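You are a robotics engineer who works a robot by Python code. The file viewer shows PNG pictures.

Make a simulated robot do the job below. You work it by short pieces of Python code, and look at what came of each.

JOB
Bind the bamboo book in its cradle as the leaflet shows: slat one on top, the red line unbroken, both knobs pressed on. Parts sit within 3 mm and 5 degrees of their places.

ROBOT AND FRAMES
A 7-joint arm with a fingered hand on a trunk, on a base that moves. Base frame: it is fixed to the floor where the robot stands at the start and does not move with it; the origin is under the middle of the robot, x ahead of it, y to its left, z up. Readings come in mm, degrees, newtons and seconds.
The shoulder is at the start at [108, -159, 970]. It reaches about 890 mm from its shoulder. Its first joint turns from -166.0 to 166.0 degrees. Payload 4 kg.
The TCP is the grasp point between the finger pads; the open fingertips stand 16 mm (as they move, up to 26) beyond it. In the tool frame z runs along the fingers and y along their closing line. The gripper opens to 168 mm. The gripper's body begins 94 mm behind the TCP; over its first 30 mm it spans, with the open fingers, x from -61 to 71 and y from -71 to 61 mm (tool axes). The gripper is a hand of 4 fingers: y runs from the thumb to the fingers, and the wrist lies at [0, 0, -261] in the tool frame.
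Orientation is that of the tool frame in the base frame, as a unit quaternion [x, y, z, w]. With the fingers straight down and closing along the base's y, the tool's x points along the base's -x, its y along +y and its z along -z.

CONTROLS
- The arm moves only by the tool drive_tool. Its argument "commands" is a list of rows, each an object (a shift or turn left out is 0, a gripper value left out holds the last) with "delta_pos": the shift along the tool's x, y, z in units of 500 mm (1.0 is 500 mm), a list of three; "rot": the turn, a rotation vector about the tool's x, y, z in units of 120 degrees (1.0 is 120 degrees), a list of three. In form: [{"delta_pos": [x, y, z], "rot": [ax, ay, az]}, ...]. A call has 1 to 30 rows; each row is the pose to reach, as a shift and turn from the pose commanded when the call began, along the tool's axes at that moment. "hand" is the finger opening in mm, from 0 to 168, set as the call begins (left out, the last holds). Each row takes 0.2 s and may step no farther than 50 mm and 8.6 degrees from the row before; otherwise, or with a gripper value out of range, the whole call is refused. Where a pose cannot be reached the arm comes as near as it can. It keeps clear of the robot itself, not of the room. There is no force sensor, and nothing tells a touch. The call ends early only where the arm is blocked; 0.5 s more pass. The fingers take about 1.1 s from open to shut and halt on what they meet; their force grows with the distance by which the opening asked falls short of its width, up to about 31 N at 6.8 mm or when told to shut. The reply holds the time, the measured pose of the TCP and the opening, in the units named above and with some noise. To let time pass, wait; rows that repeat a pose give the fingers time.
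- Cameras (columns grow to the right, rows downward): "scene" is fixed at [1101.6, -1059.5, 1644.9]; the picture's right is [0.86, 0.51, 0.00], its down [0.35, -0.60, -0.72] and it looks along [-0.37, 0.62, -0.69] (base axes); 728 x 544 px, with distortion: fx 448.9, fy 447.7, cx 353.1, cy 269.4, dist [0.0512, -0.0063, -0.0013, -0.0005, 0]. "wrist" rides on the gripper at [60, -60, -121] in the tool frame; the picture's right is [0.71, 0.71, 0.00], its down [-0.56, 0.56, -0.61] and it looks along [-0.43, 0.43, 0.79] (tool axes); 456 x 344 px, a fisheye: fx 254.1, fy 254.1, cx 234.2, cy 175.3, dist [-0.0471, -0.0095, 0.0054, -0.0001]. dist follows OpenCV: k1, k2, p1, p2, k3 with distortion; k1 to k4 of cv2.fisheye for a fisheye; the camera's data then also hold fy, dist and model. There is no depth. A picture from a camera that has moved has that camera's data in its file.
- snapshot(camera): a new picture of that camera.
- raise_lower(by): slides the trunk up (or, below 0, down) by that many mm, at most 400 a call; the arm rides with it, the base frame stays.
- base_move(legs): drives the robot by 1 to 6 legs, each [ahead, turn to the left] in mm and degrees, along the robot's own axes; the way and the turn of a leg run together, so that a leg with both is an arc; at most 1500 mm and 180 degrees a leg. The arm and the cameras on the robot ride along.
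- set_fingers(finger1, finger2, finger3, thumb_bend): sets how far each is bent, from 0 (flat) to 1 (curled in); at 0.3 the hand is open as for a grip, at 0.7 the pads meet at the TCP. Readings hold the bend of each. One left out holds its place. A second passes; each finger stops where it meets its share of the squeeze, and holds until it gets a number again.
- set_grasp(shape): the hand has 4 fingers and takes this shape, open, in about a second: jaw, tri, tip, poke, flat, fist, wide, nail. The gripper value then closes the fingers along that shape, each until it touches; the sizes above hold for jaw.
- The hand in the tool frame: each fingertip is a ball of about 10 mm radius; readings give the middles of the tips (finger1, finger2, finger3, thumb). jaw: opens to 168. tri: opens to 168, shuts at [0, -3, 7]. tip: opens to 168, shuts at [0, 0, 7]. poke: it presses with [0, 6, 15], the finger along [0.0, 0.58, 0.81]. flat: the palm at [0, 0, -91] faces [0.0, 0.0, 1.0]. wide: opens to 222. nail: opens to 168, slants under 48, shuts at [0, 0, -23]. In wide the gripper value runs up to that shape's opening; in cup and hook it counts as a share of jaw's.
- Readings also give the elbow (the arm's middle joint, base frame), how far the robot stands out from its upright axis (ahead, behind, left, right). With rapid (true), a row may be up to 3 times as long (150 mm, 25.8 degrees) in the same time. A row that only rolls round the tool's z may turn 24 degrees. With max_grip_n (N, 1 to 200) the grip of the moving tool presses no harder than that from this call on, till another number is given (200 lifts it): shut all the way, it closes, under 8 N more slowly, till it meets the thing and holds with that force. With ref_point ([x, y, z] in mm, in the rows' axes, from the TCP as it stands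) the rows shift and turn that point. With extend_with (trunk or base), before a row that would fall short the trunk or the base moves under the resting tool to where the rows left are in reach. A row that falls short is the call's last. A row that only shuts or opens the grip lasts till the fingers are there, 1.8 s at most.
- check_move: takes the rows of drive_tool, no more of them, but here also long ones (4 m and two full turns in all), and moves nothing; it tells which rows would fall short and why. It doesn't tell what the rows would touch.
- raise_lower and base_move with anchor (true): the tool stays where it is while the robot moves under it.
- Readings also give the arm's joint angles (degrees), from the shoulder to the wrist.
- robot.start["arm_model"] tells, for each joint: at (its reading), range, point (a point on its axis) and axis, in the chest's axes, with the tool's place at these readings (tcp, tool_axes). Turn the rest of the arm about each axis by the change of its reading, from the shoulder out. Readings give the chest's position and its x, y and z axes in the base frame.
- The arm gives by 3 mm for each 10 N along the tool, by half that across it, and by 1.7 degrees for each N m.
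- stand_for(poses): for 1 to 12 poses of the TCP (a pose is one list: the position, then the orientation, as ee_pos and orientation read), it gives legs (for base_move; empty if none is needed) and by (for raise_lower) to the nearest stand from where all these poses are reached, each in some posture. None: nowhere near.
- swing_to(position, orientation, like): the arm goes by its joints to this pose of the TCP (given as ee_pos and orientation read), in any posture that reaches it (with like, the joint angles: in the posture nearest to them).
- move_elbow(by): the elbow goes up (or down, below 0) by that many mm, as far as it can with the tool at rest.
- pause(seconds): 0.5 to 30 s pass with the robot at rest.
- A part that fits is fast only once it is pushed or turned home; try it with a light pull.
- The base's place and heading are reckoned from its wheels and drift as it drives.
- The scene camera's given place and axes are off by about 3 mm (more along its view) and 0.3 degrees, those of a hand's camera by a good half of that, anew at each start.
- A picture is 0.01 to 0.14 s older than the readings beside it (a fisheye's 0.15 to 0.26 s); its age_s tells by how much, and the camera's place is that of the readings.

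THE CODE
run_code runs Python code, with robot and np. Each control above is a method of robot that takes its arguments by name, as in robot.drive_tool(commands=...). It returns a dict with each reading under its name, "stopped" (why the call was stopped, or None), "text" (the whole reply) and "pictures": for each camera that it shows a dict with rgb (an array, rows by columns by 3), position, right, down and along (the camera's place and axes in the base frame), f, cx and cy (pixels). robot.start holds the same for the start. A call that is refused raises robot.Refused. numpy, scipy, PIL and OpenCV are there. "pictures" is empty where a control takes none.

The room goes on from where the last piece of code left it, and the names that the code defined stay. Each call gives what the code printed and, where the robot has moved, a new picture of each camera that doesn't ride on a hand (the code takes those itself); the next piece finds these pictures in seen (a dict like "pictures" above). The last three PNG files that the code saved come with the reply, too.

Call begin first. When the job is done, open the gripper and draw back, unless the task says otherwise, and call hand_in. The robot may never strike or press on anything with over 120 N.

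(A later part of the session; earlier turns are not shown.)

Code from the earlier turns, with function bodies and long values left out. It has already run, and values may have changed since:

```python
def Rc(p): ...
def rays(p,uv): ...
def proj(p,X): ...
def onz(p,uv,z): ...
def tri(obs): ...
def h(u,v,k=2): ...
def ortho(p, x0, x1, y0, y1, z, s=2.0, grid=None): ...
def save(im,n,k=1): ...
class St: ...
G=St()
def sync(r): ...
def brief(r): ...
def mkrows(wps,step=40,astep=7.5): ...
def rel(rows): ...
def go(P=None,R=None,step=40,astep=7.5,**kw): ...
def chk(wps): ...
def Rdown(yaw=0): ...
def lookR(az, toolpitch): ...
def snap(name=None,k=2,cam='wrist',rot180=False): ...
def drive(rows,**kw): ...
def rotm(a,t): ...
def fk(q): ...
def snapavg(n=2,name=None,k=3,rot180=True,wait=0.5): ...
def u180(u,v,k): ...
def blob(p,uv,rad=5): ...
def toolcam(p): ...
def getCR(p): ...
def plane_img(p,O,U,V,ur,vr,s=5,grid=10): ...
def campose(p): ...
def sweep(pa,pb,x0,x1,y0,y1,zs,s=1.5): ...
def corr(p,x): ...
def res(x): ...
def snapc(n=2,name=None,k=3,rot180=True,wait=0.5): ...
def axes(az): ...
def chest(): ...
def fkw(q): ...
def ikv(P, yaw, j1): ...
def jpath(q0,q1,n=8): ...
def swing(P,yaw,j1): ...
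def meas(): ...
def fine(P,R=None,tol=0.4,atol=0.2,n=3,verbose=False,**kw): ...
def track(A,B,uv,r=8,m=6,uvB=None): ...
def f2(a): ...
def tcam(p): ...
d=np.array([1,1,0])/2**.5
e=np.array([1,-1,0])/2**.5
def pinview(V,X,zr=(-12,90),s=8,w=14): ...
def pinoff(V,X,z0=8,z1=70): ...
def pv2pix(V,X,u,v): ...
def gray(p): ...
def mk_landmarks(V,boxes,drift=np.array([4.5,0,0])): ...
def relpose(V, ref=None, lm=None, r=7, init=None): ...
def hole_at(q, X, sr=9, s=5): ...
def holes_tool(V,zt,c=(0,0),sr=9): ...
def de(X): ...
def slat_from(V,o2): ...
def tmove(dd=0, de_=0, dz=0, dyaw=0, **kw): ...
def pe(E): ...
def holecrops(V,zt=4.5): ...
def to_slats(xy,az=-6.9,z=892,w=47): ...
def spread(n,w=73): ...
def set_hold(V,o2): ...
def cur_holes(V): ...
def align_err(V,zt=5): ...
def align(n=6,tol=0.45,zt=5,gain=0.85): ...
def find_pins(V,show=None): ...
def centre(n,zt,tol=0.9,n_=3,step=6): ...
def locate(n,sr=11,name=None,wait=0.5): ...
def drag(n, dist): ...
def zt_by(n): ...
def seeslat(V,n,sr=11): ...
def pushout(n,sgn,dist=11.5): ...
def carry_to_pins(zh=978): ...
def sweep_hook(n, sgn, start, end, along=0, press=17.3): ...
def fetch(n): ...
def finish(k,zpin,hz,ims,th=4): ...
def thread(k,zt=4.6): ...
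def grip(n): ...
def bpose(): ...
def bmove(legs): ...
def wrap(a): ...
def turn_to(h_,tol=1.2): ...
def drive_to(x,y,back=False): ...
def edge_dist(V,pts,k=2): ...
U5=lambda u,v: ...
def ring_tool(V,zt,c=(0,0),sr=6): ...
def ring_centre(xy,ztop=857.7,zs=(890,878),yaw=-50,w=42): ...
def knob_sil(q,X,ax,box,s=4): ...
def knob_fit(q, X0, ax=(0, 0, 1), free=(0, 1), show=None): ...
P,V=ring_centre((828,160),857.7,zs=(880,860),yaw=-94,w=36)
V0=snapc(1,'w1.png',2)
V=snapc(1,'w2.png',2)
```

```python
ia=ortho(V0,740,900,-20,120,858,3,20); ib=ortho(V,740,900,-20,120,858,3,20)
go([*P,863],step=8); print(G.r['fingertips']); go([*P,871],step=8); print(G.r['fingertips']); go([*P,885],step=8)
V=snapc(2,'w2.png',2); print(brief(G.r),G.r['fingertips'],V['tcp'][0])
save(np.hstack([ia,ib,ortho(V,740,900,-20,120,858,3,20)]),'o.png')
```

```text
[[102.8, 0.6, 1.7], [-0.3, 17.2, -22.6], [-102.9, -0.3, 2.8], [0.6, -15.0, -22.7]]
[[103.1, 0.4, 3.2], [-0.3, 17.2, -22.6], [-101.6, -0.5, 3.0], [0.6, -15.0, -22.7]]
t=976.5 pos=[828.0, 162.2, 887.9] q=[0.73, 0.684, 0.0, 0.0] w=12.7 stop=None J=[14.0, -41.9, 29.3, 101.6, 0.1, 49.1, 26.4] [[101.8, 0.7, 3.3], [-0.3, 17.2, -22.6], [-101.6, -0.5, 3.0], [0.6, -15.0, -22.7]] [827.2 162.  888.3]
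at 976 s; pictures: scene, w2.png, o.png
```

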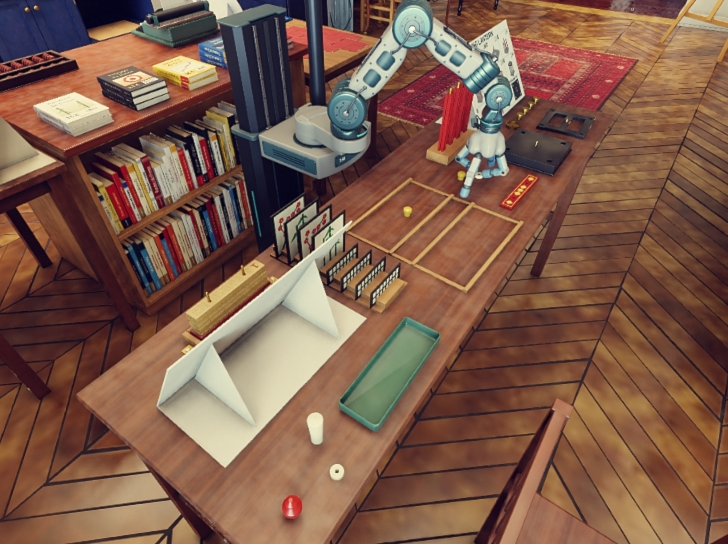

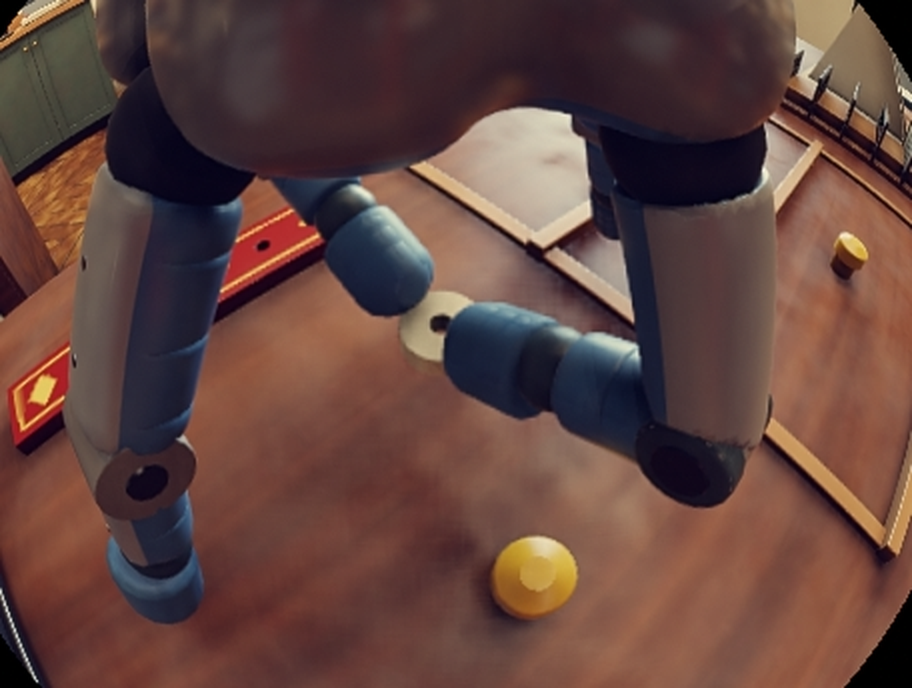

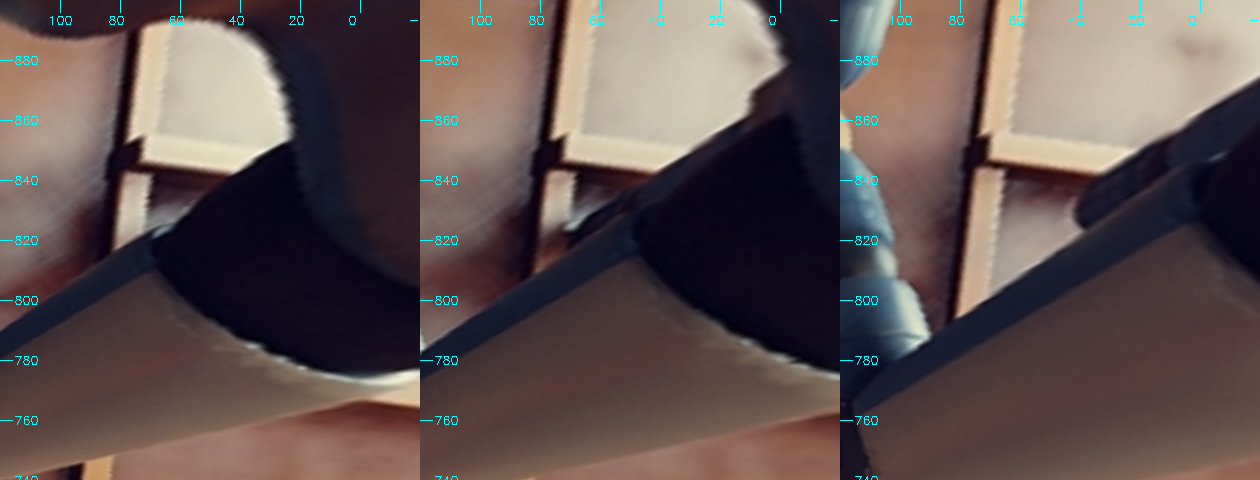

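```python
Vr0=V
go([*P,872],step=8)
r=robot.set_fingers(finger1=0,finger3=0); G.r=r; print(r['fingertips'],r['bend'])
for i in range(3):
    V=snapc(2,wait=3); print(G.r['t'],G.r['fingertips'],G.r['bend'],f2(track(Vr0,V,u180(425,330,2),9)))
save(V['rgb'][::-1,::-1].copy(),'w2.png',2)
save(plane_img(tcam(V),[0,0,-14.2],-d,e,(-20,20),(-20,20),15,5),'o.png')
```

```text
[[110.9, 1.2, -2.3], [-0.3, 17.2, -22.6], [-109.5, 0.6, -1.2], [0.2, -16.2, -22.8]] [0.16, 0.74, 0.16, 0.54]
981.1 [[111.8, 0.2, -4.0], [-0.3, 17.2, -22.6], [-109.5, 0.6, -1.2], [0.2, -16.2, -22.8]] [0.16, 0.74, 0.16, 0.54] [-0.07, 0.16]
984.1 [[111.8, 0.2, -4.0], [-0.3, 17.2, -22.6], [-109.5, 0.6, -1.2], [0.2, -16.2, -22.8]] [0.16, 0.74, 0.16, 0.54] [-0.07, 0.18]
987.1 [[111.8, 0.2, -4.0], [-0.3, 17.2, -22.6], [-109.5, 0.6, -1.2], [0.2, -16.2, -22.8]] [0.16, 0.74, 0.16, 0.54] [-0.07, 0.19]
at 987 s; pictures: scene, w2.png, o.png
```

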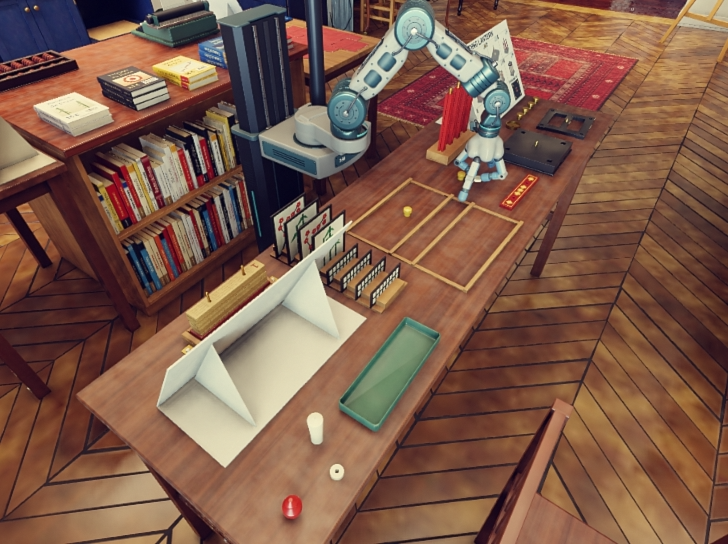

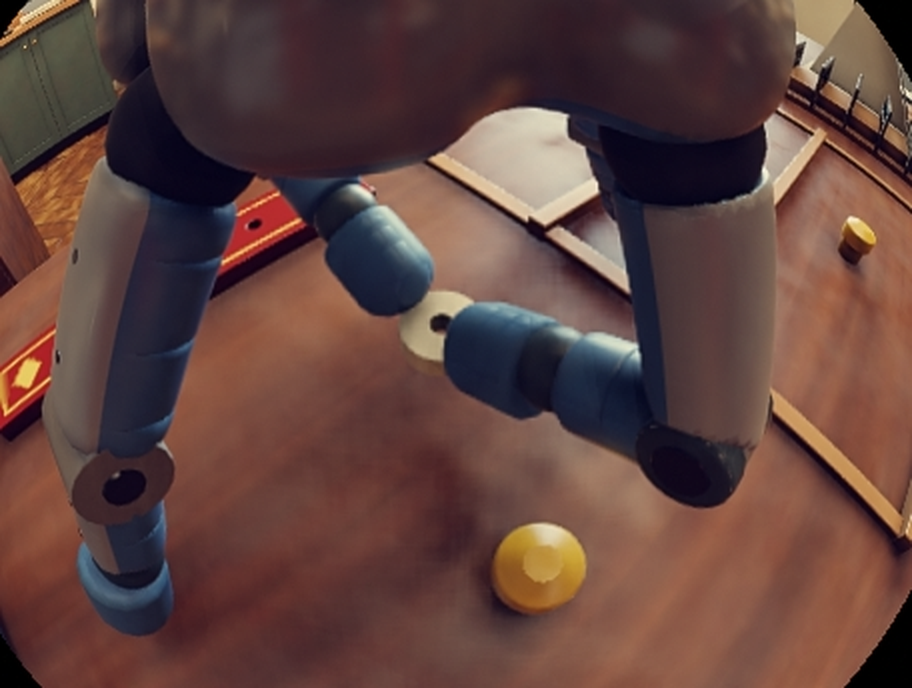

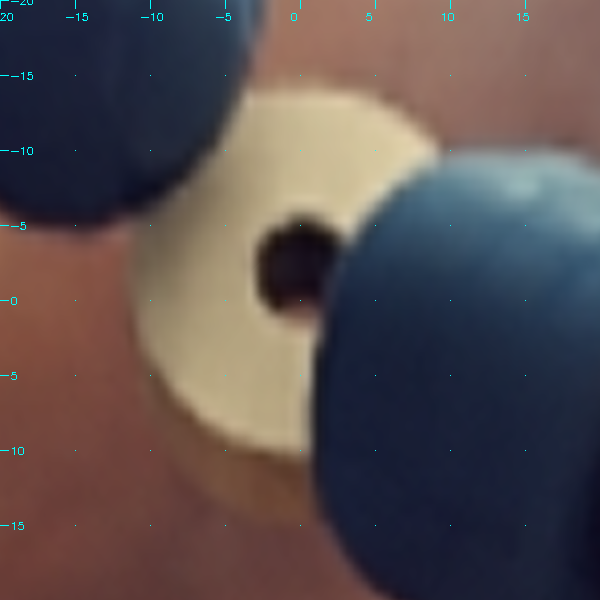

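```python
for i in range(4):
    r=robot.set_fingers(finger1=0,finger3=0); G.r=r; print(r['t'],r['fingertips'],r['bend'])
V=snapc(1); print(f2(track(Vr0,V,u180(425,330,2),9)))
```

```text
988.0 [[117.4, -0.4, -8.0], [-0.3, 17.2, -22.6], [-110.7, 0.2, -1.6], [0.2, -16.2, -22.8]] [0.1, 0.74, 0.15, 0.54]
988.9 [[124.7, 0.0, -13.1], [-0.3, 17.2, -22.6], [-112.6, -0.5, -2.2], [0.2, -16.2, -22.8]] [0.05, 0.74, 0.14, 0.54]
989.8 [[125.7, 0.2, -14.8], [-0.3, 17.2, -22.6], [-116.9, 0.7, -7.1], [0.2, -16.2, -22.8]] [0.01, 0.74, 0.11, 0.54]
990.7 [[126.8, 0.4, -16.1], [-0.3, 17.2, -22.6], [-122.0, -0.8, -10.8], [0.2, -16.2, -22.8]] [0.0, 0.74, 0.07, 0.54]
[-0.08, 0.2]
at 991 s; pictures: scene
```

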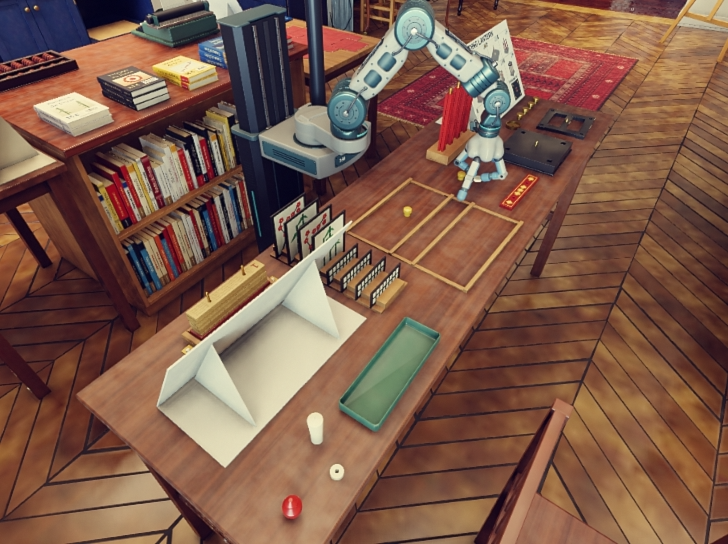

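```python
for i in range(2):
    r=robot.set_fingers(finger1=0,finger3=0); G.r=r; print(r['t'],r['fingertips'],r['bend'])
go([816,150,866],step=6); go([816,150,846],step=5)
for z in (842,840):
    go([816,150,z],step=2); V=snapc(2); print(z,f2(V['tcp'][0]-G.P),f2(V['ee'][0]-G.P),G.r['fingertips'],f2(track(Vr0,V,u180(425,330,2),9)))
go(hand=38); V1=snapc(2,'w1.png',2); print(brief(G.r),G.r['fingertips'],V1['tcp'][0])
go([816,150,885],step=10); V2=snapc(2,'w2.png',2); print(brief(G.r),G.r['fingertips'])
```

```text
992.1 [[126.8, 0.4, -16.1], [-0.3, 17.2, -22.6], [-123.0, 0.0, -12.3], [0.2, -16.2, -22.8]] [0.0, 0.74, 0.05, 0.54]
993.0 [[126.8, 0.4, -16.1], [-0.3, 17.2, -22.6], [-123.0, -0.5, -13.5], [0.2, -16.2, -22.8]] [0.0, 0.74, 0.04, 0.54]
842 [0.94, -0.91, 1.38] [0.1, -0.5, 3.0] [[126.8, 0.4, -16.1], [-0.3, 17.2, -22.6], [-125.3, -0.5, -14.5], [0.2, -16.2, -22.8]] [-0.03, -0.02]
840 [-1.03, 0.27, 2.04] [-0.4, 0.3, 3.5] [[126.8, 0.4, -16.1], [-0.3, 17.2, -22.6], [-127.3, 0.7, -16.5], [0.4, -14.9, -23.3]] [0.86, 1.23]
t=999.5 pos=[816.2, 150.4, 842.4] q=[0.73, 0.683, 0.002, 0.0] w=37.9 stop=None J=[15.4, -42.8, 32.9, 106.4, 0.0, 40.6, 25.9] [[125.3, -0.2, -13.6], [-0.6, 28.6, -23.8], [-126.0, 0.5, -14.0], [0.5, -27.5, -22.3]] [815.6 149.9 843.9]
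t=1001.5 pos=[813.8, 148.9, 887.7] q=[0.73, 0.683, 0.001, 0.0] w=37.9 stop=None J=[17.7, -45.7, 27.5, 104.6, 0.1, 47.8, 26.5] [[123.9, 0.3, -12.5], [-0.6, 28.6, -23.8], [-124.0, 0.1, -13.4], [0.5, -27.5, -22.3]]
at 1001 s; pictures: scene, w1.png, w2.png
```

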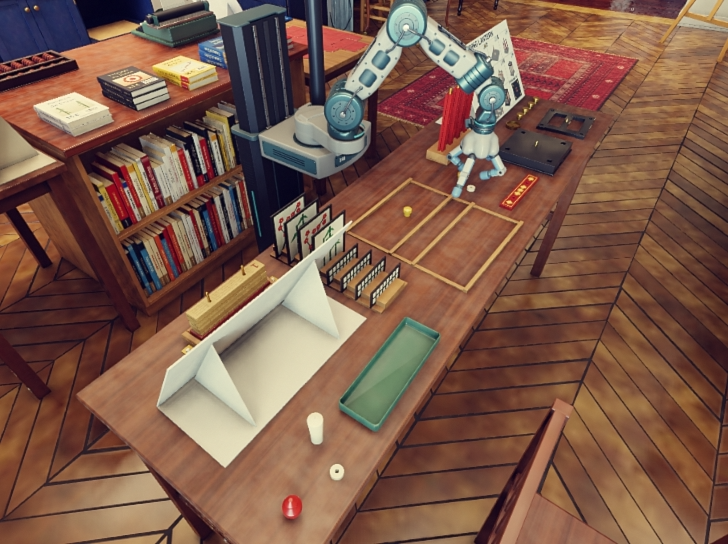

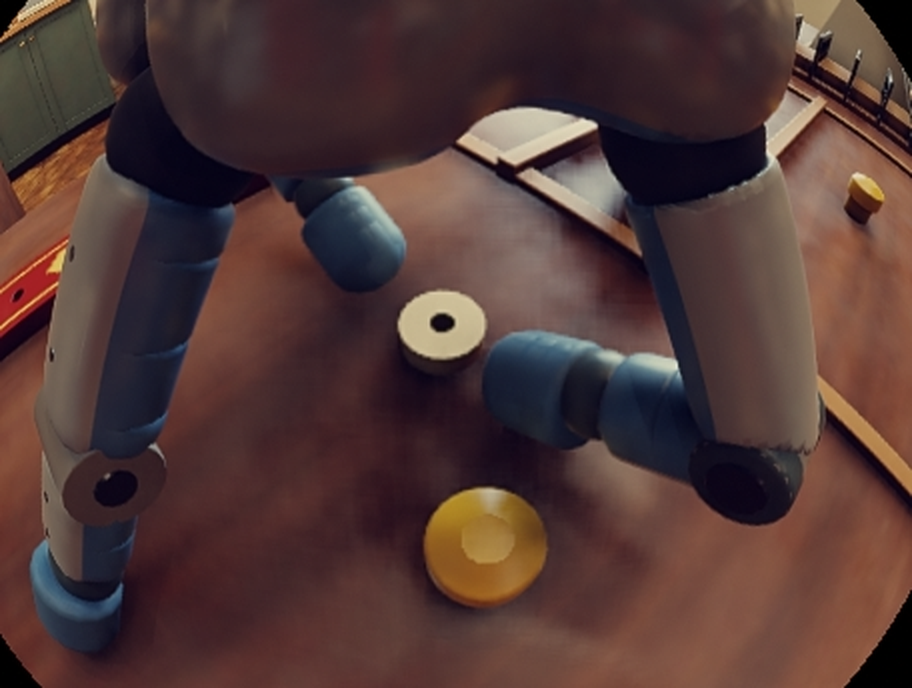

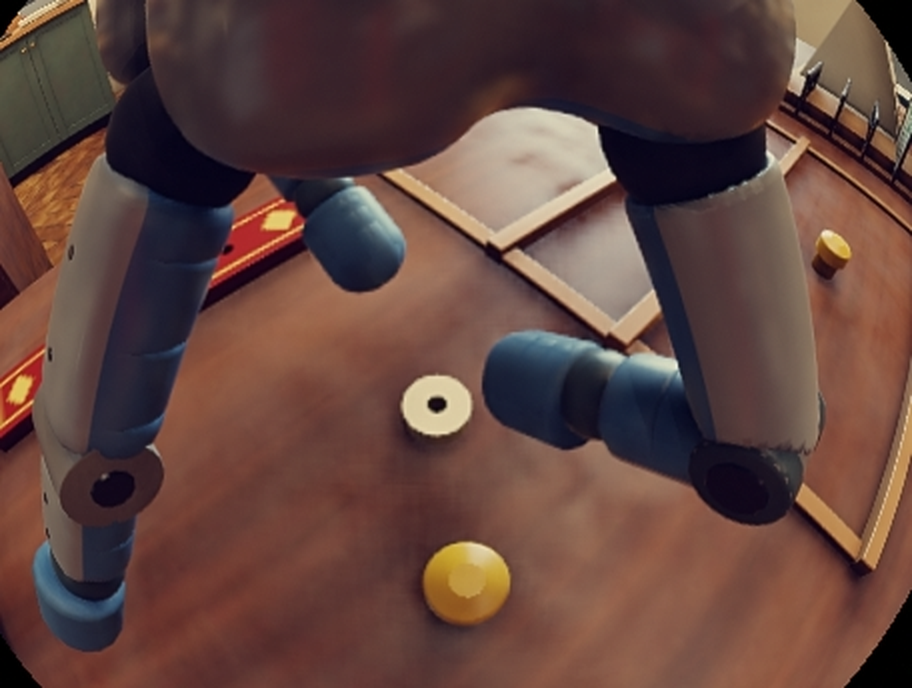

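```python
drive(mkrows([([830,155,925],None),([953,206,925],Rdown(-98.1)),([953,206,895],None)],20,6),hand=46,max_grip_n=15)
V=snapc(3,'w1.png',2); print(brief(G.r),V['tcp'][0],G.r['fingertips'])
def holes_x(V,zt,c=(0,0),sr=6):
    q=tcam(V); out=[];sc=[]
    for s1 in (50,-50):
        X,cc,dia=hole_at(q,np.array([c[0]+s1,c[1],zt]),sr); out.append(X); sc.append((round(cc,2),round(float(dia),1)))
    out=np.array(out); o=q['position']; k=100/np.linalg.norm(out[0]-out[1]); return out,o+(out-o)*k,sc
zt=V['tcp'][0][2]-858; o,o2,sc=holes_x(V,zt); print(zt,o,o2,sc)
save(plane_img(tcam(V),[0,0,zt+8],[1,0,0],[0,-1,0],(-170,180),(-60,60),3,10),'o.png')
```

```text
t=1004.8 pos=[953.5, 204.9, 897.3] q=[0.755, 0.656, 0.001, 0.0] w=46.2 stop=None J=[0.3, -23.4, 52.6, 58.7, -0.4, 68.6, 26.3] [953.8 205.4 896.7] [[123.9, 0.3, -12.5], [-0.4, 31.5, -23.0], [-124.0, 0.1, -13.4], [-0.1, -33.4, -22.5]]
38.71166273637948 [[ 47.7   1.9  38.7]
 [-52.4   2.1  38.7]] [[ 47.8   1.8  38.5]
 [-52.2   2.   38.5]] [(0.98, 7.4), (0.96, 7.0)]
at 1005 s; pictures: scene, w1.png, o.png
```

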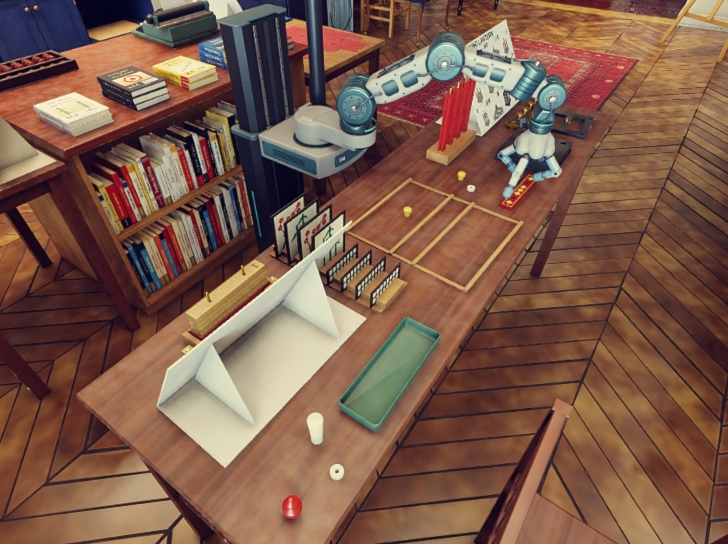

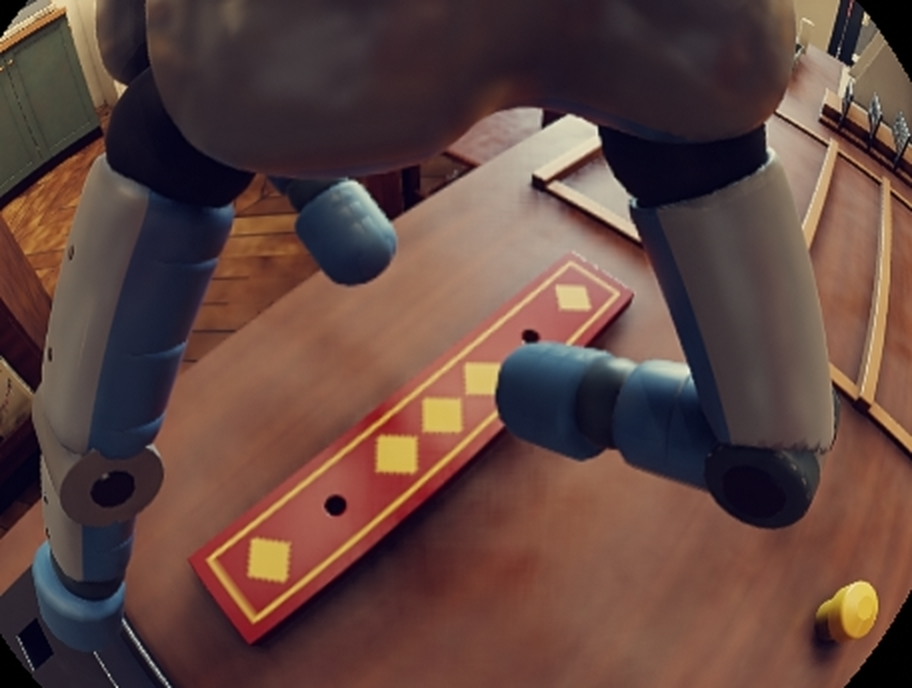

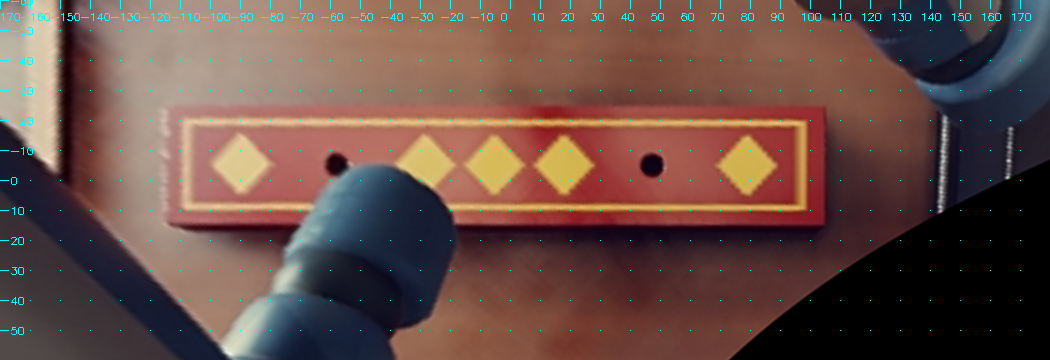

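```python
P=(G.P+G.R.apply(o2.mean(0)))[:2]
go([*P,870],step=8); V=snapc(2); zt=V['tcp'][0][2]-858.2; X,cc,dia=hole_at(tcam(V),np.array([50,0,zt]),6); print(zt,X,cc,V['tcp'][0]-G.P)
P=(G.P+G.R.apply(X-[50,0,0]))[:2]
go([*P,852],step=5,max_grip_n=6); V=snapc(2); zt=V['tcp'][0][2]-858.2; X,cc,dia=hole_at(tcam(V),np.array([50,0,zt]),6); print(zt,X,cc,V['tcp'][0]-G.P)
go([*P,840.5],step=3); V=snapc(2,'w1.png',2); zt=V['tcp'][0][2]-858.2; print(zt,holes_x(V,zt),V['tcp'][0]-G.P,G.r['fingertips'])
```

```text
14.357488982029167 [50.1 -0.3 14.4] 0.9702672362327576 [-0.8 -0.4  2.6]
-3.4891226462649456 [48.9 -0.1 -3.5] 0.9540290832519531 [0.1 0.1 2.7]
-14.70865062523103 (array([[ 49.5,   0.2, -14.7],
       [-49.7,   0.5, -14.7]]), array([[ 49.5,   0.7, -13.9],
       [-50.5,   1. , -13.9]]), [(0.96, 7.2), (0.97, 7.0)]) [-0.4  0.7  3. ] [[124.8, -0.2, -13.4], [-0.4, 31.5, -23.0], [-124.5, 0.7, -13.0], [-0.1, -33.4, -22.5]]
at 1010 s; pictures: scene, w1.png
```

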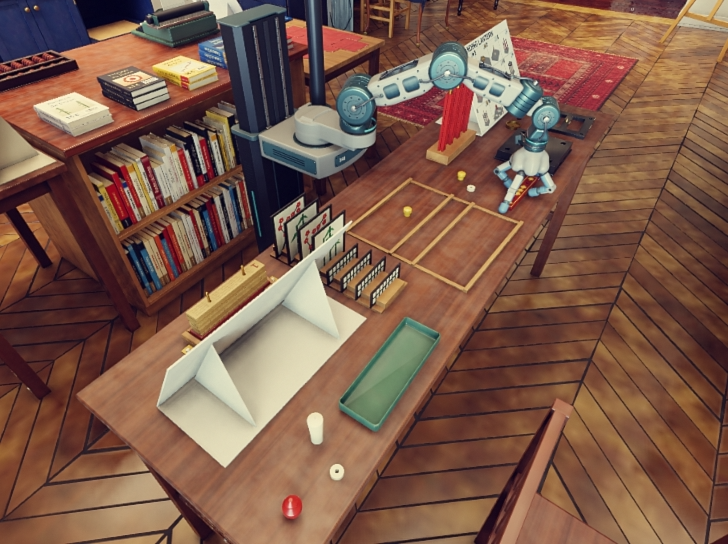

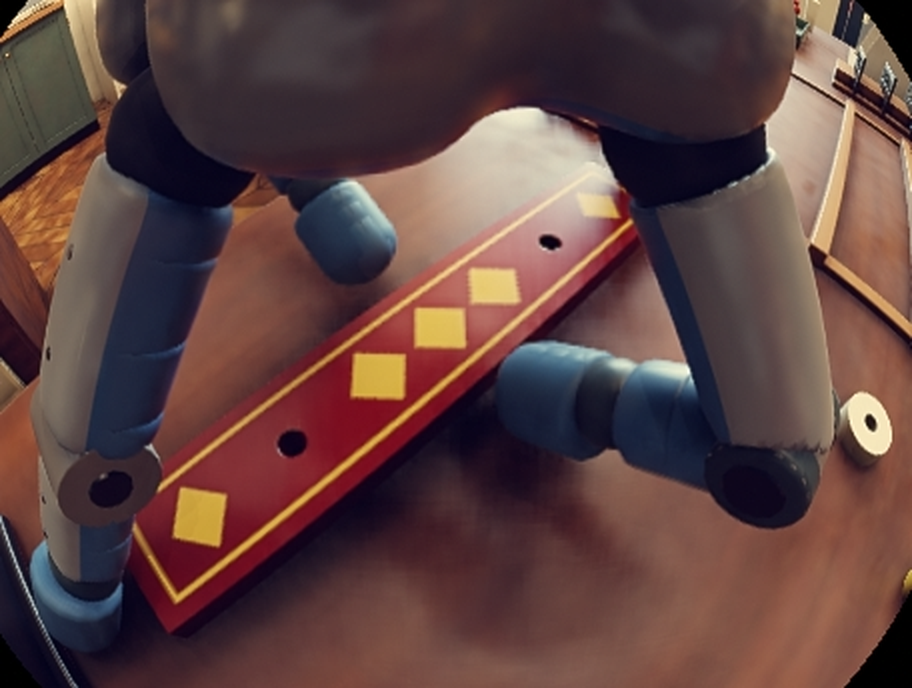

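```python
go([*P,839.7],step=2); go(hand=0,max_grip_n=6); G.r=robot.pause(seconds=1); print(brief(G.r),G.r['fingertips'])
for i in range(2):
    r=robot.set_fingers(finger1=0,finger3=0); G.r=r; print(r['t'],r['fingertips'],r['bend'])
V0=snapc(1,'w1.png',2); print(holes_x(V0,-15),V0['tcp'][0])
go([*P,851],step=5)
for i in range(2):
    V=snapc(1,'w2.png',2,wait=1); print(holes_x(V,-15),V['tcp'][0],G.r['fingertips'])
```

```text
t=1012.8 pos=[954.5, 203.1, 845.8] q=[0.755, 0.656, 0.002, 0.001] w=27.7 stop=None J=[0.4, -23.4, 57.6, 60.3, -0.1, 61.9, 26.0] [[121.6, -0.4, -11.0], [-0.2, 24.3, -22.8], [-121.4, -0.2, -11.6], [-0.8, -23.3, -23.0]]
1013.6 [[125.1, 0.6, -13.3], [-0.2, 23.4, -24.4], [-125.3, -1.2, -14.1], [-0.5, -22.1, -24.2]] [0.02, 0.71, 0.02, 0.46]
1014.7 [[127.1, -0.3, -15.8], [-0.2, 23.4, -24.4], [-124.7, -0.2, -15.3], [-0.5, -22.1, -24.2]] [0.0, 0.71, 0.03, 0.47]
(array([[ 49.4,   1.7, -15. ],
       [-50.2,   1.8, -15. ]]), array([[ 49.3,   1.9, -14.6],
       [-50.7,   2.1, -14.6]]), [(0.96, 7.2), (0.97, 6.9)]) [951.6 203.  843.9]
(array([[ 49.4,   1.7, -15. ],
       [-49.8,   1.9, -15. ]]), array([[ 49.3,   2.2, -14.2],
       [-50.7,   2.4, -14.2]]), [(0.95, 7.2), (0.97, 6.8)]) [953.7 202.8 852.6] [[127.1, -0.3, -15.8], [-0.2, 25.1, -23.8], [-125.9, -0.1, -13.8], [-0.5, -22.1, -24.2]]
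(array([[ 49.4,   1.7, -15. ],
       [-49.8,   1.9, -15. ]]), array([[ 49.3,   2.2, -14.2],
       [-50.7,   2.4, -14.2]]), [(0.95, 7.2), (0.97, 6.8)]) [953.7 202.8 852.6] [[127.1, -0.3, -15.8], [-0.2, 25.1, -23.8], [-125.9, -0.1, -13.8], [-0.5, -22.1, -24.2]]
at 1018 s; pictures: scene, w1.png, w2.png
```

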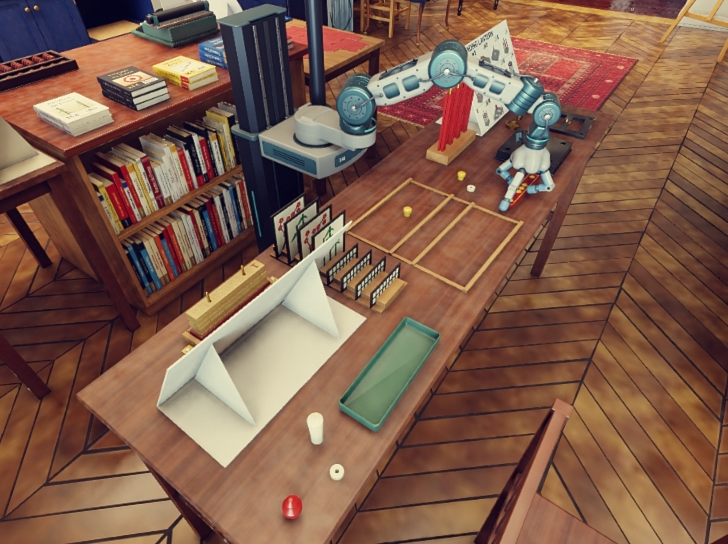

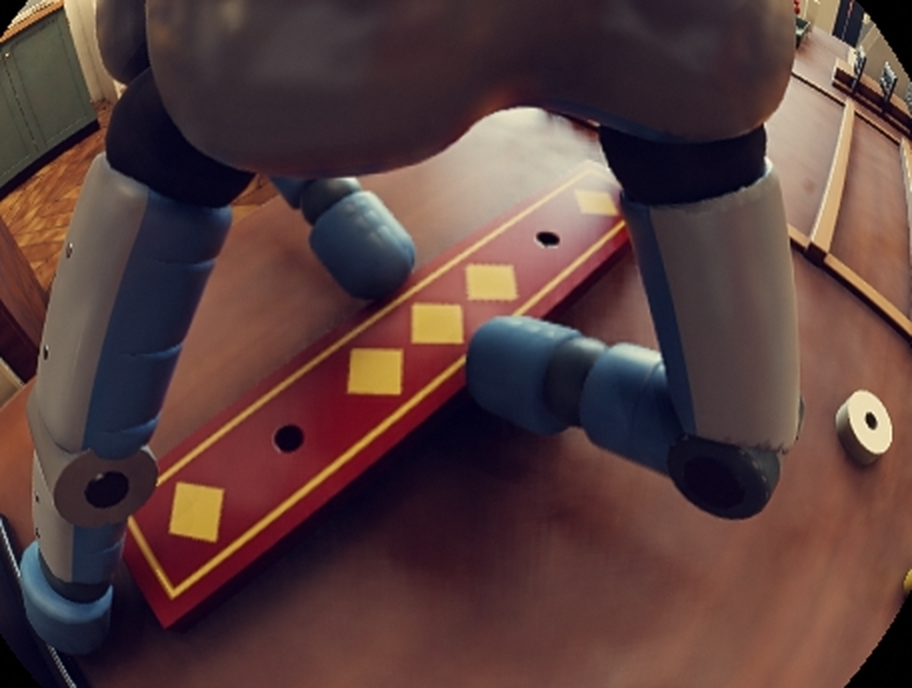

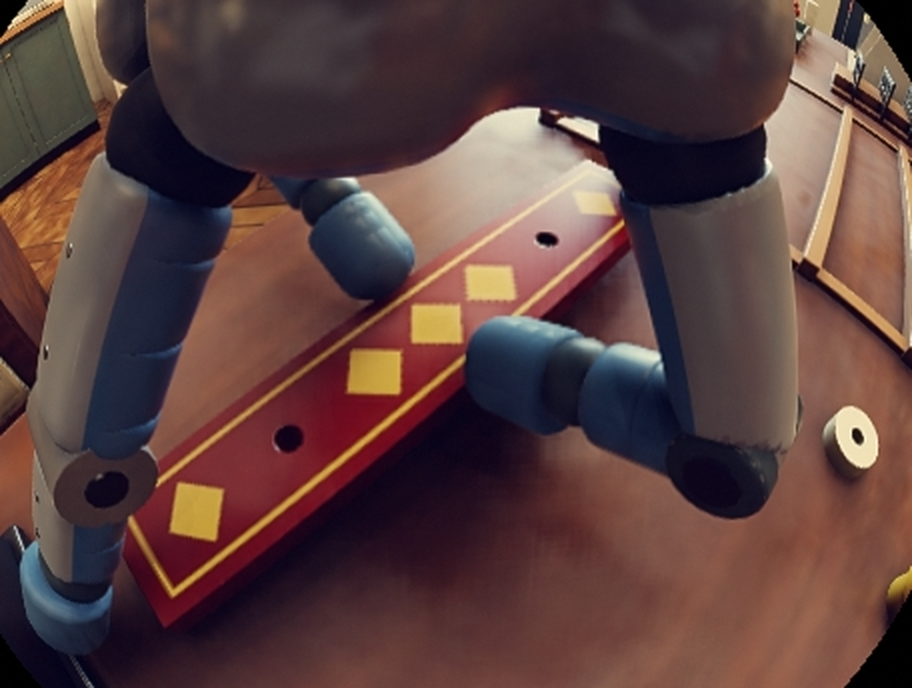

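```python
drive(mkrows([([P[0]-3,P[1]-10,875],None),([P[0]-25,P[1]-50,905],None),([820,70,910],Rdown(-50)),([700,15,905],Rdown(-6.9)),([700,15,885],None)],14,4))
V=snapc(2,'w1.png',2); print(brief(G.r),holes_x(V,-15),V['tcp'][0],G.r['fingertips'])
save(ortho(V,560,900,-140,120,856,2.5,20),'o.png')
```

```text
t=1026.0 pos=[698.2, 12.6, 888.2] q=[0.059, 0.998, -0.002, -0.002] w=114.5 stop=None J=[41.8, -61.4, 10.9, 129.9, 0.1, 39.3, -69.0] (array([[ 49.6,   1.9, -15. ],
       [-49.5,   1.6, -15. ]]), array([[ 49.5,   2.4, -14. ],
       [-50.5,   2.2, -14. ]]), [(0.95, 6.7), (0.98, 6.9)]) [700.  13. 888.] [[127.1, -0.3, -15.8], [0.2, 25.5, -22.5], [-125.9, -0.1, -13.8], [-0.5, -22.1, -24.2]]
at 1026 s; pictures: scene, w1.png, o.png
```

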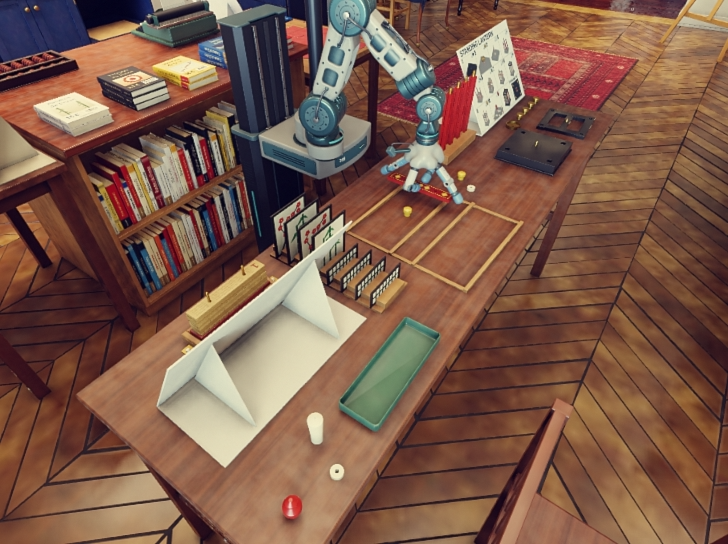

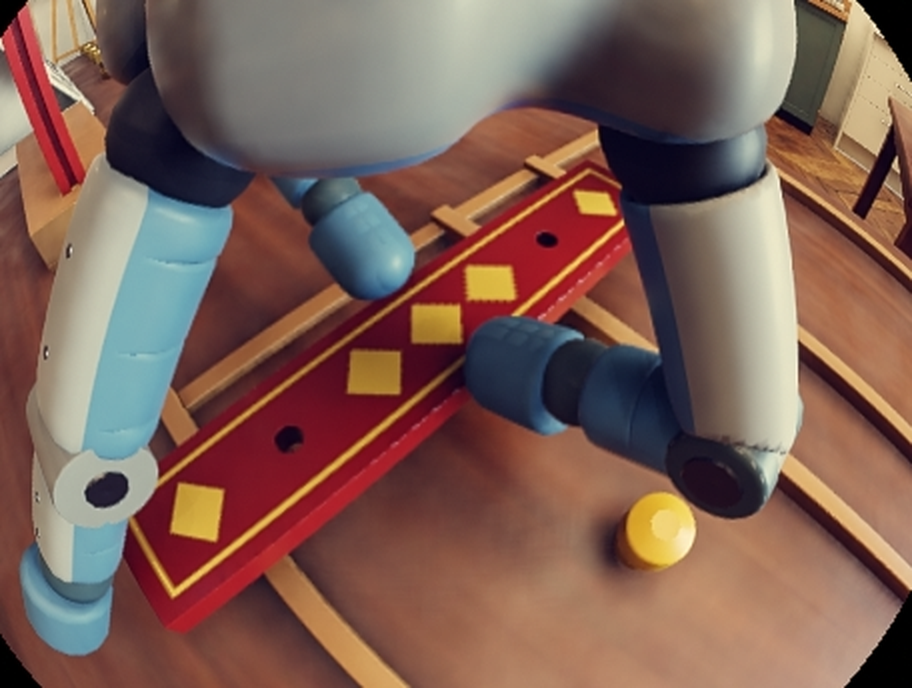

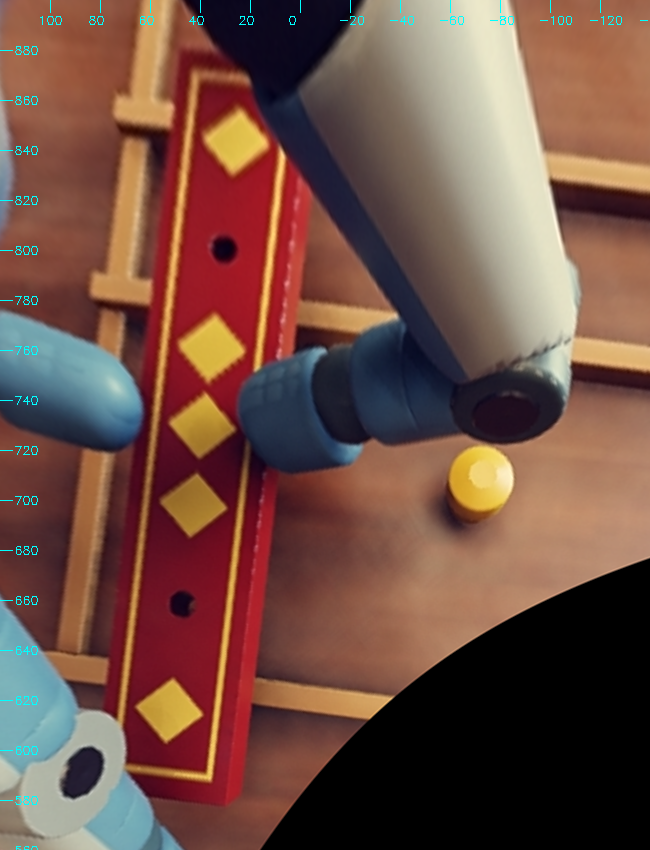

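```python
go([692,18,860],step=6)
for z in (855,852,850,848,846):
    go([692,18,z],step=2); V=snapc(2); o,o2,sc=holes_x(V,-15); dz=V['tcp'][0][2]-z; print(z,f2(V['tcp'][0]-G.P),f2(V['ee'][0]-G.P),f2(o2.ravel()))
    if z==855: base=(dz,V['ee'][0][2]-z,o2)
    elif np.abs(o2-base[2]).max()>0.5 or (dz+V['ee'][0][2]-z-base[0]-base[1])/2>1.3: break
save(V['rgb'][::-1,::-1].copy(),'w1.png',2)
```

```text
855 [0.19, -1.39, 2.14] [0.3, 0.4, 2.4] [49.47, 2.14, -13.97, -50.53, 2.23, -13.97]
852 [-0.34, -0.06, 2.53] [-1.2, -1.3, 3.1] [49.38, 2.26, -13.95, -50.62, 2.15, -13.95]
850 [-0.2, -1.5, 2.98] [-0.3, -1.1, 2.9] [49.45, 2.23, -14.71, -50.55, 2.12, -14.71]
at 1031 s; pictures: scene, w1.png
```

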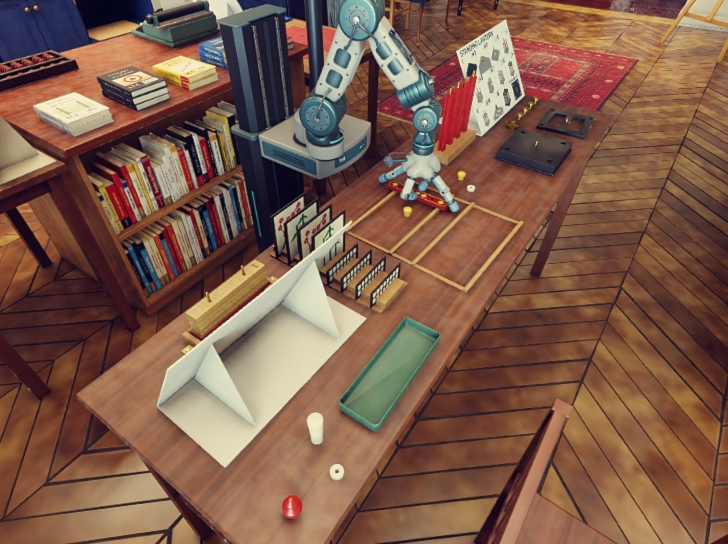

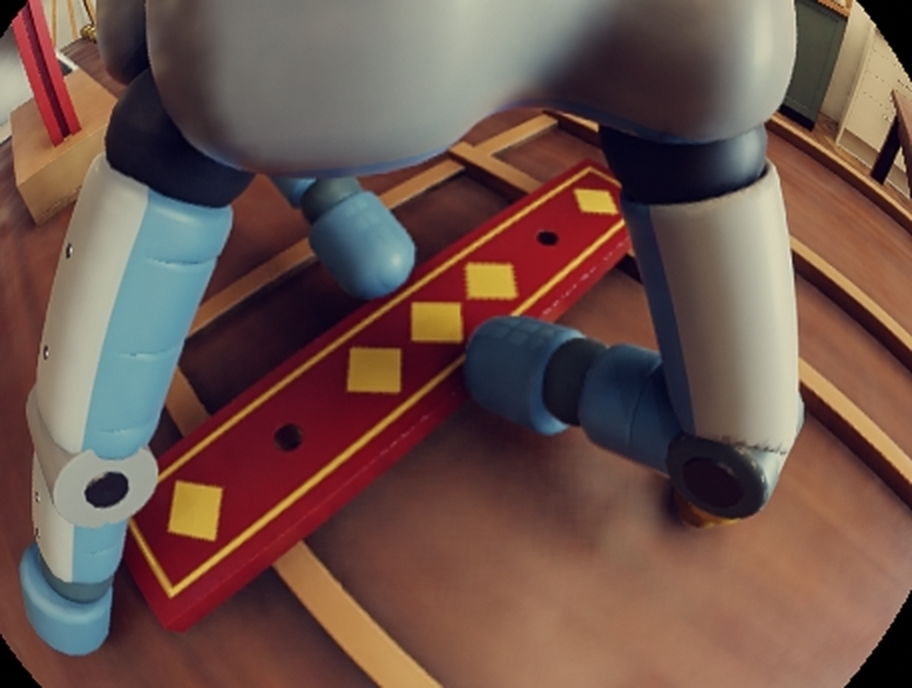

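```python
go(hand=46); G.r=robot.pause(seconds=0.5); print(G.r['fingertips'])
go([692,18,900],step=10); V=snapc(2,'w1.png',2); zt=V['tcp'][0][2]-868; o,o2,sc=holes_x(V,zt); print(zt,o2,sc); COV=V['tcp'][0]+V['tcp'][1].apply(o2); print(COV)
go([692,18,950],step=20,max_grip_n=30); G.r=robot.set_grasp(shape='jaw'); go(hand=40); print(brief(G.r))
```

```text
[[123.9, 0.0, -12.9], [0.1, 32.2, -22.5], [-123.9, -0.3, -13.3], [0.0, -32.3, -22.6]]
33.86677481900483 [[ 49.5   1.8  33.4]
 [-50.5   1.9  33.4]] [(0.96, 6.7), (0.96, 6.7)]
[[643.3  23.9 868.5]
 [742.6  12.1 868.5]]
t=1038.9 pos=[693.0, 18.1, 952.3] q=[0.059, 0.998, -0.002, -0.002] w=38.4 stop=None J=[40.8, -61.4, 0.2, 127.5, 0.2, 52.4, -68.0]
at 1039 s; pictures: scene, w1.png
```

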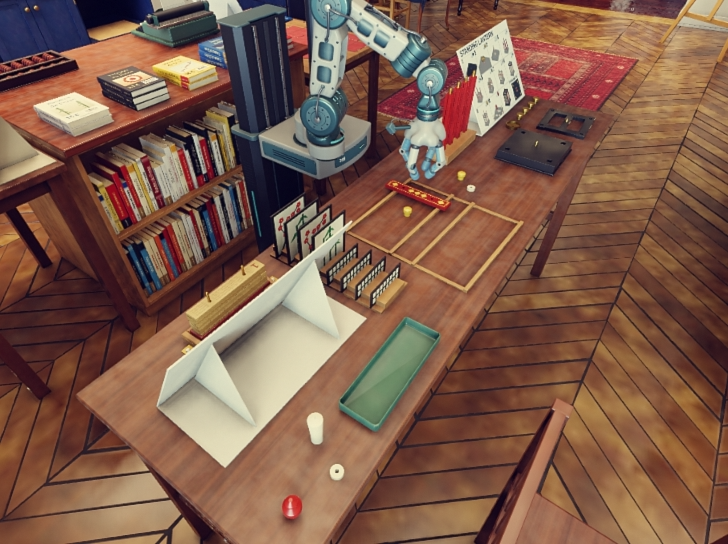

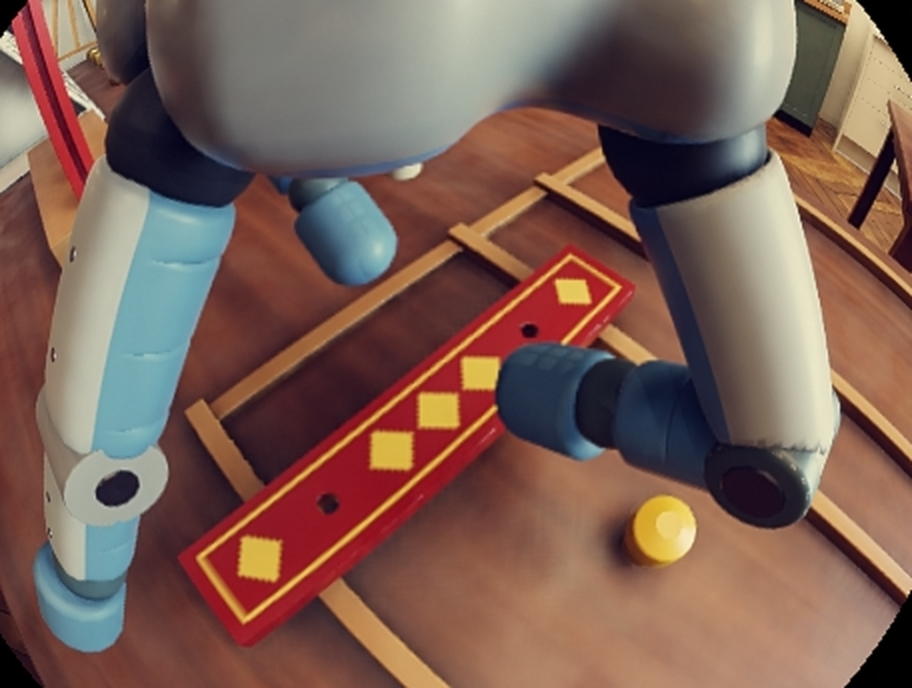

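```python
S=snap(cam='scene')
im=ortho(S,-900,1700,-1900,500,0,0.36,200); save(im,'o.png')
im=ortho(S,350,1050,-1050,-350,850,1.4,50); save(im,'o2.png')
for n,uv,z in [('leg left table',(45,392),0),('display leg',(133,328),0),('ring2',(337,470),858),('ball',(292,507),868),('candle top',(315,419),920),('candle foot',(317,441),850),('leaf base',(225,465),850),('leaf base2',(367,316),850),('tray',(375,431),850)]:
    print(n,onz(S,[uv],z)[0])
print(G.r['stands out'])
```

```text
Traceback (most recent call last):
  File "code142", line 5, in <module>
    print(n,onz(S,[uv],z)[0])
            ~~~^^^^^^^^^^
  File "code2", line 32, in onz
    d=rays(p,uv); t=(z-p['position'][2])/d[:,2]; return p['position']+d*t[:,None]
  File "code2", line 19, in rays
    n=cv2.undistortPoints(uv,K(p),np.array(p['dist'],float))[:,0]
                             ~^^^
TypeError: 'numpy.ndarray' object is not callable
at 1039 s; pictures: o.png, o2.png
```

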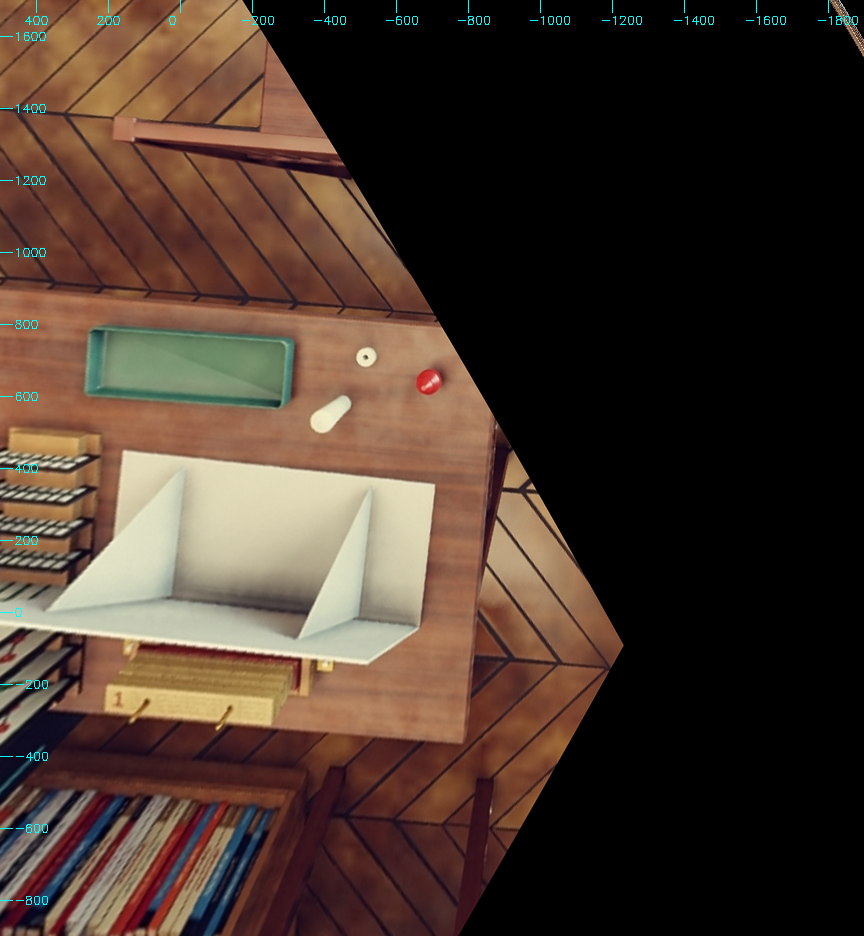

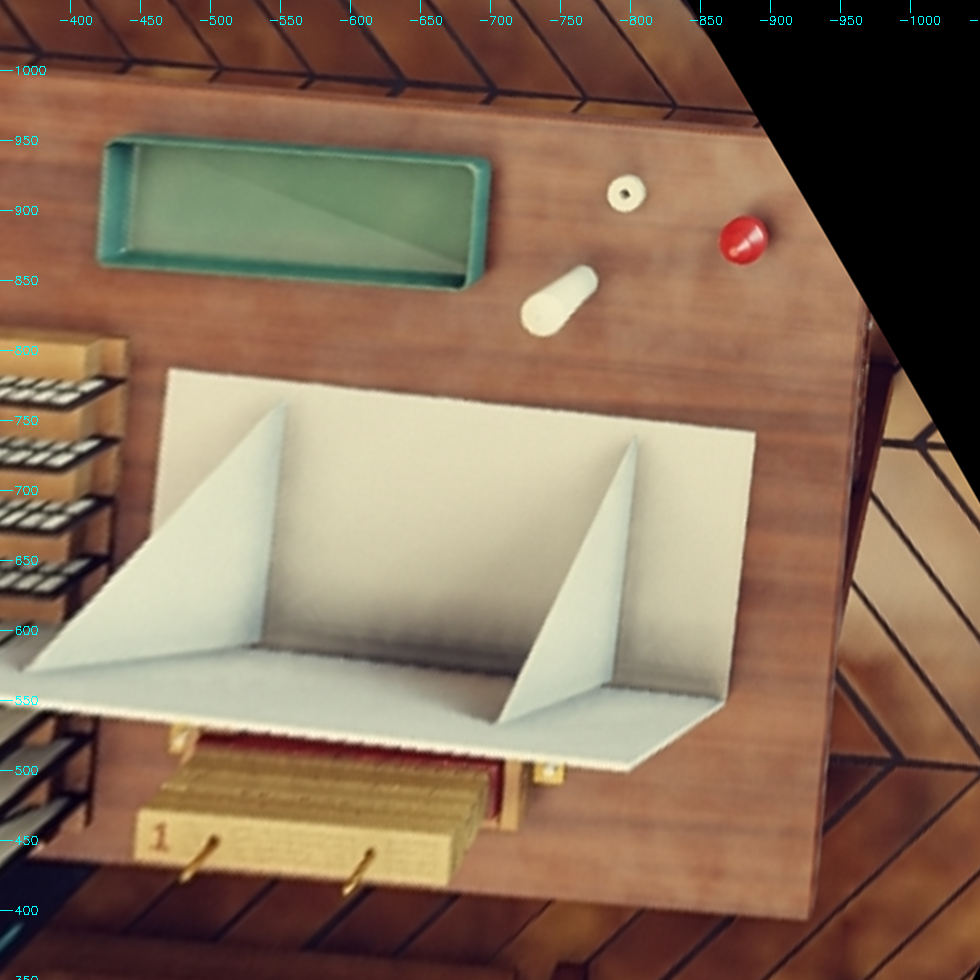

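```python
def K(p): return np.array([[p['f'],0,p['cx']],[0,p['fy'],p['cy']],[0,0,1.]])
for n,uv,z in [('leg left table',(45,392),0),('display leg',(133,328),0),('ring2',(337,470),858),('ball',(292,507),868),('candle foot',(317,441),850)]:
    print(n,onz(S,[uv],z)[0])
go([640,20,1090],Rdown(-50),step=25,astep=6); print(brief(G.r),G.r['stands out'],G.r['elbow'])
bmove([[-200,0]]); turn_to(-93); print(G.r['stands out'],brief(G.r))
```

```text
leg left table [-476.  -838.8    0. ]
display leg [-445.2 -440.3    0. ]
ring2 [ 913.6 -797.2  858. ]
ball [ 884.9 -885.5  868. ]
candle foot [ 852.9 -769.5  850. ]
t=1040.9 pos=[639.0, 18.6, 1092.7] q=[0.421, 0.907, -0.001, 0.002] w=39.1 stop=None J=[39.9, -64.5, -20.2, 118.0, 1.4, 82.2, -22.2] [462.0, 255.0, 267.0, 267.0] [364.7, -71.9, 1355.8]
[[-200, 0]] [41.7, 87.2, -5.1] None
[[0, -87.9]] [38.8, 86.7, -92.5] None
[462.0, 255.0, 267.0, 267.0] t=1046.3 pos=[7.8, -312.2, 1092.7] q=[0.931, 0.366, -0.001, 0.0] w=39.1 stop=None J=[40.0, -64.4, -20.2, 118.0, 1.3, 82.2, -22.3]
at 1046 s; pictures: scene
```

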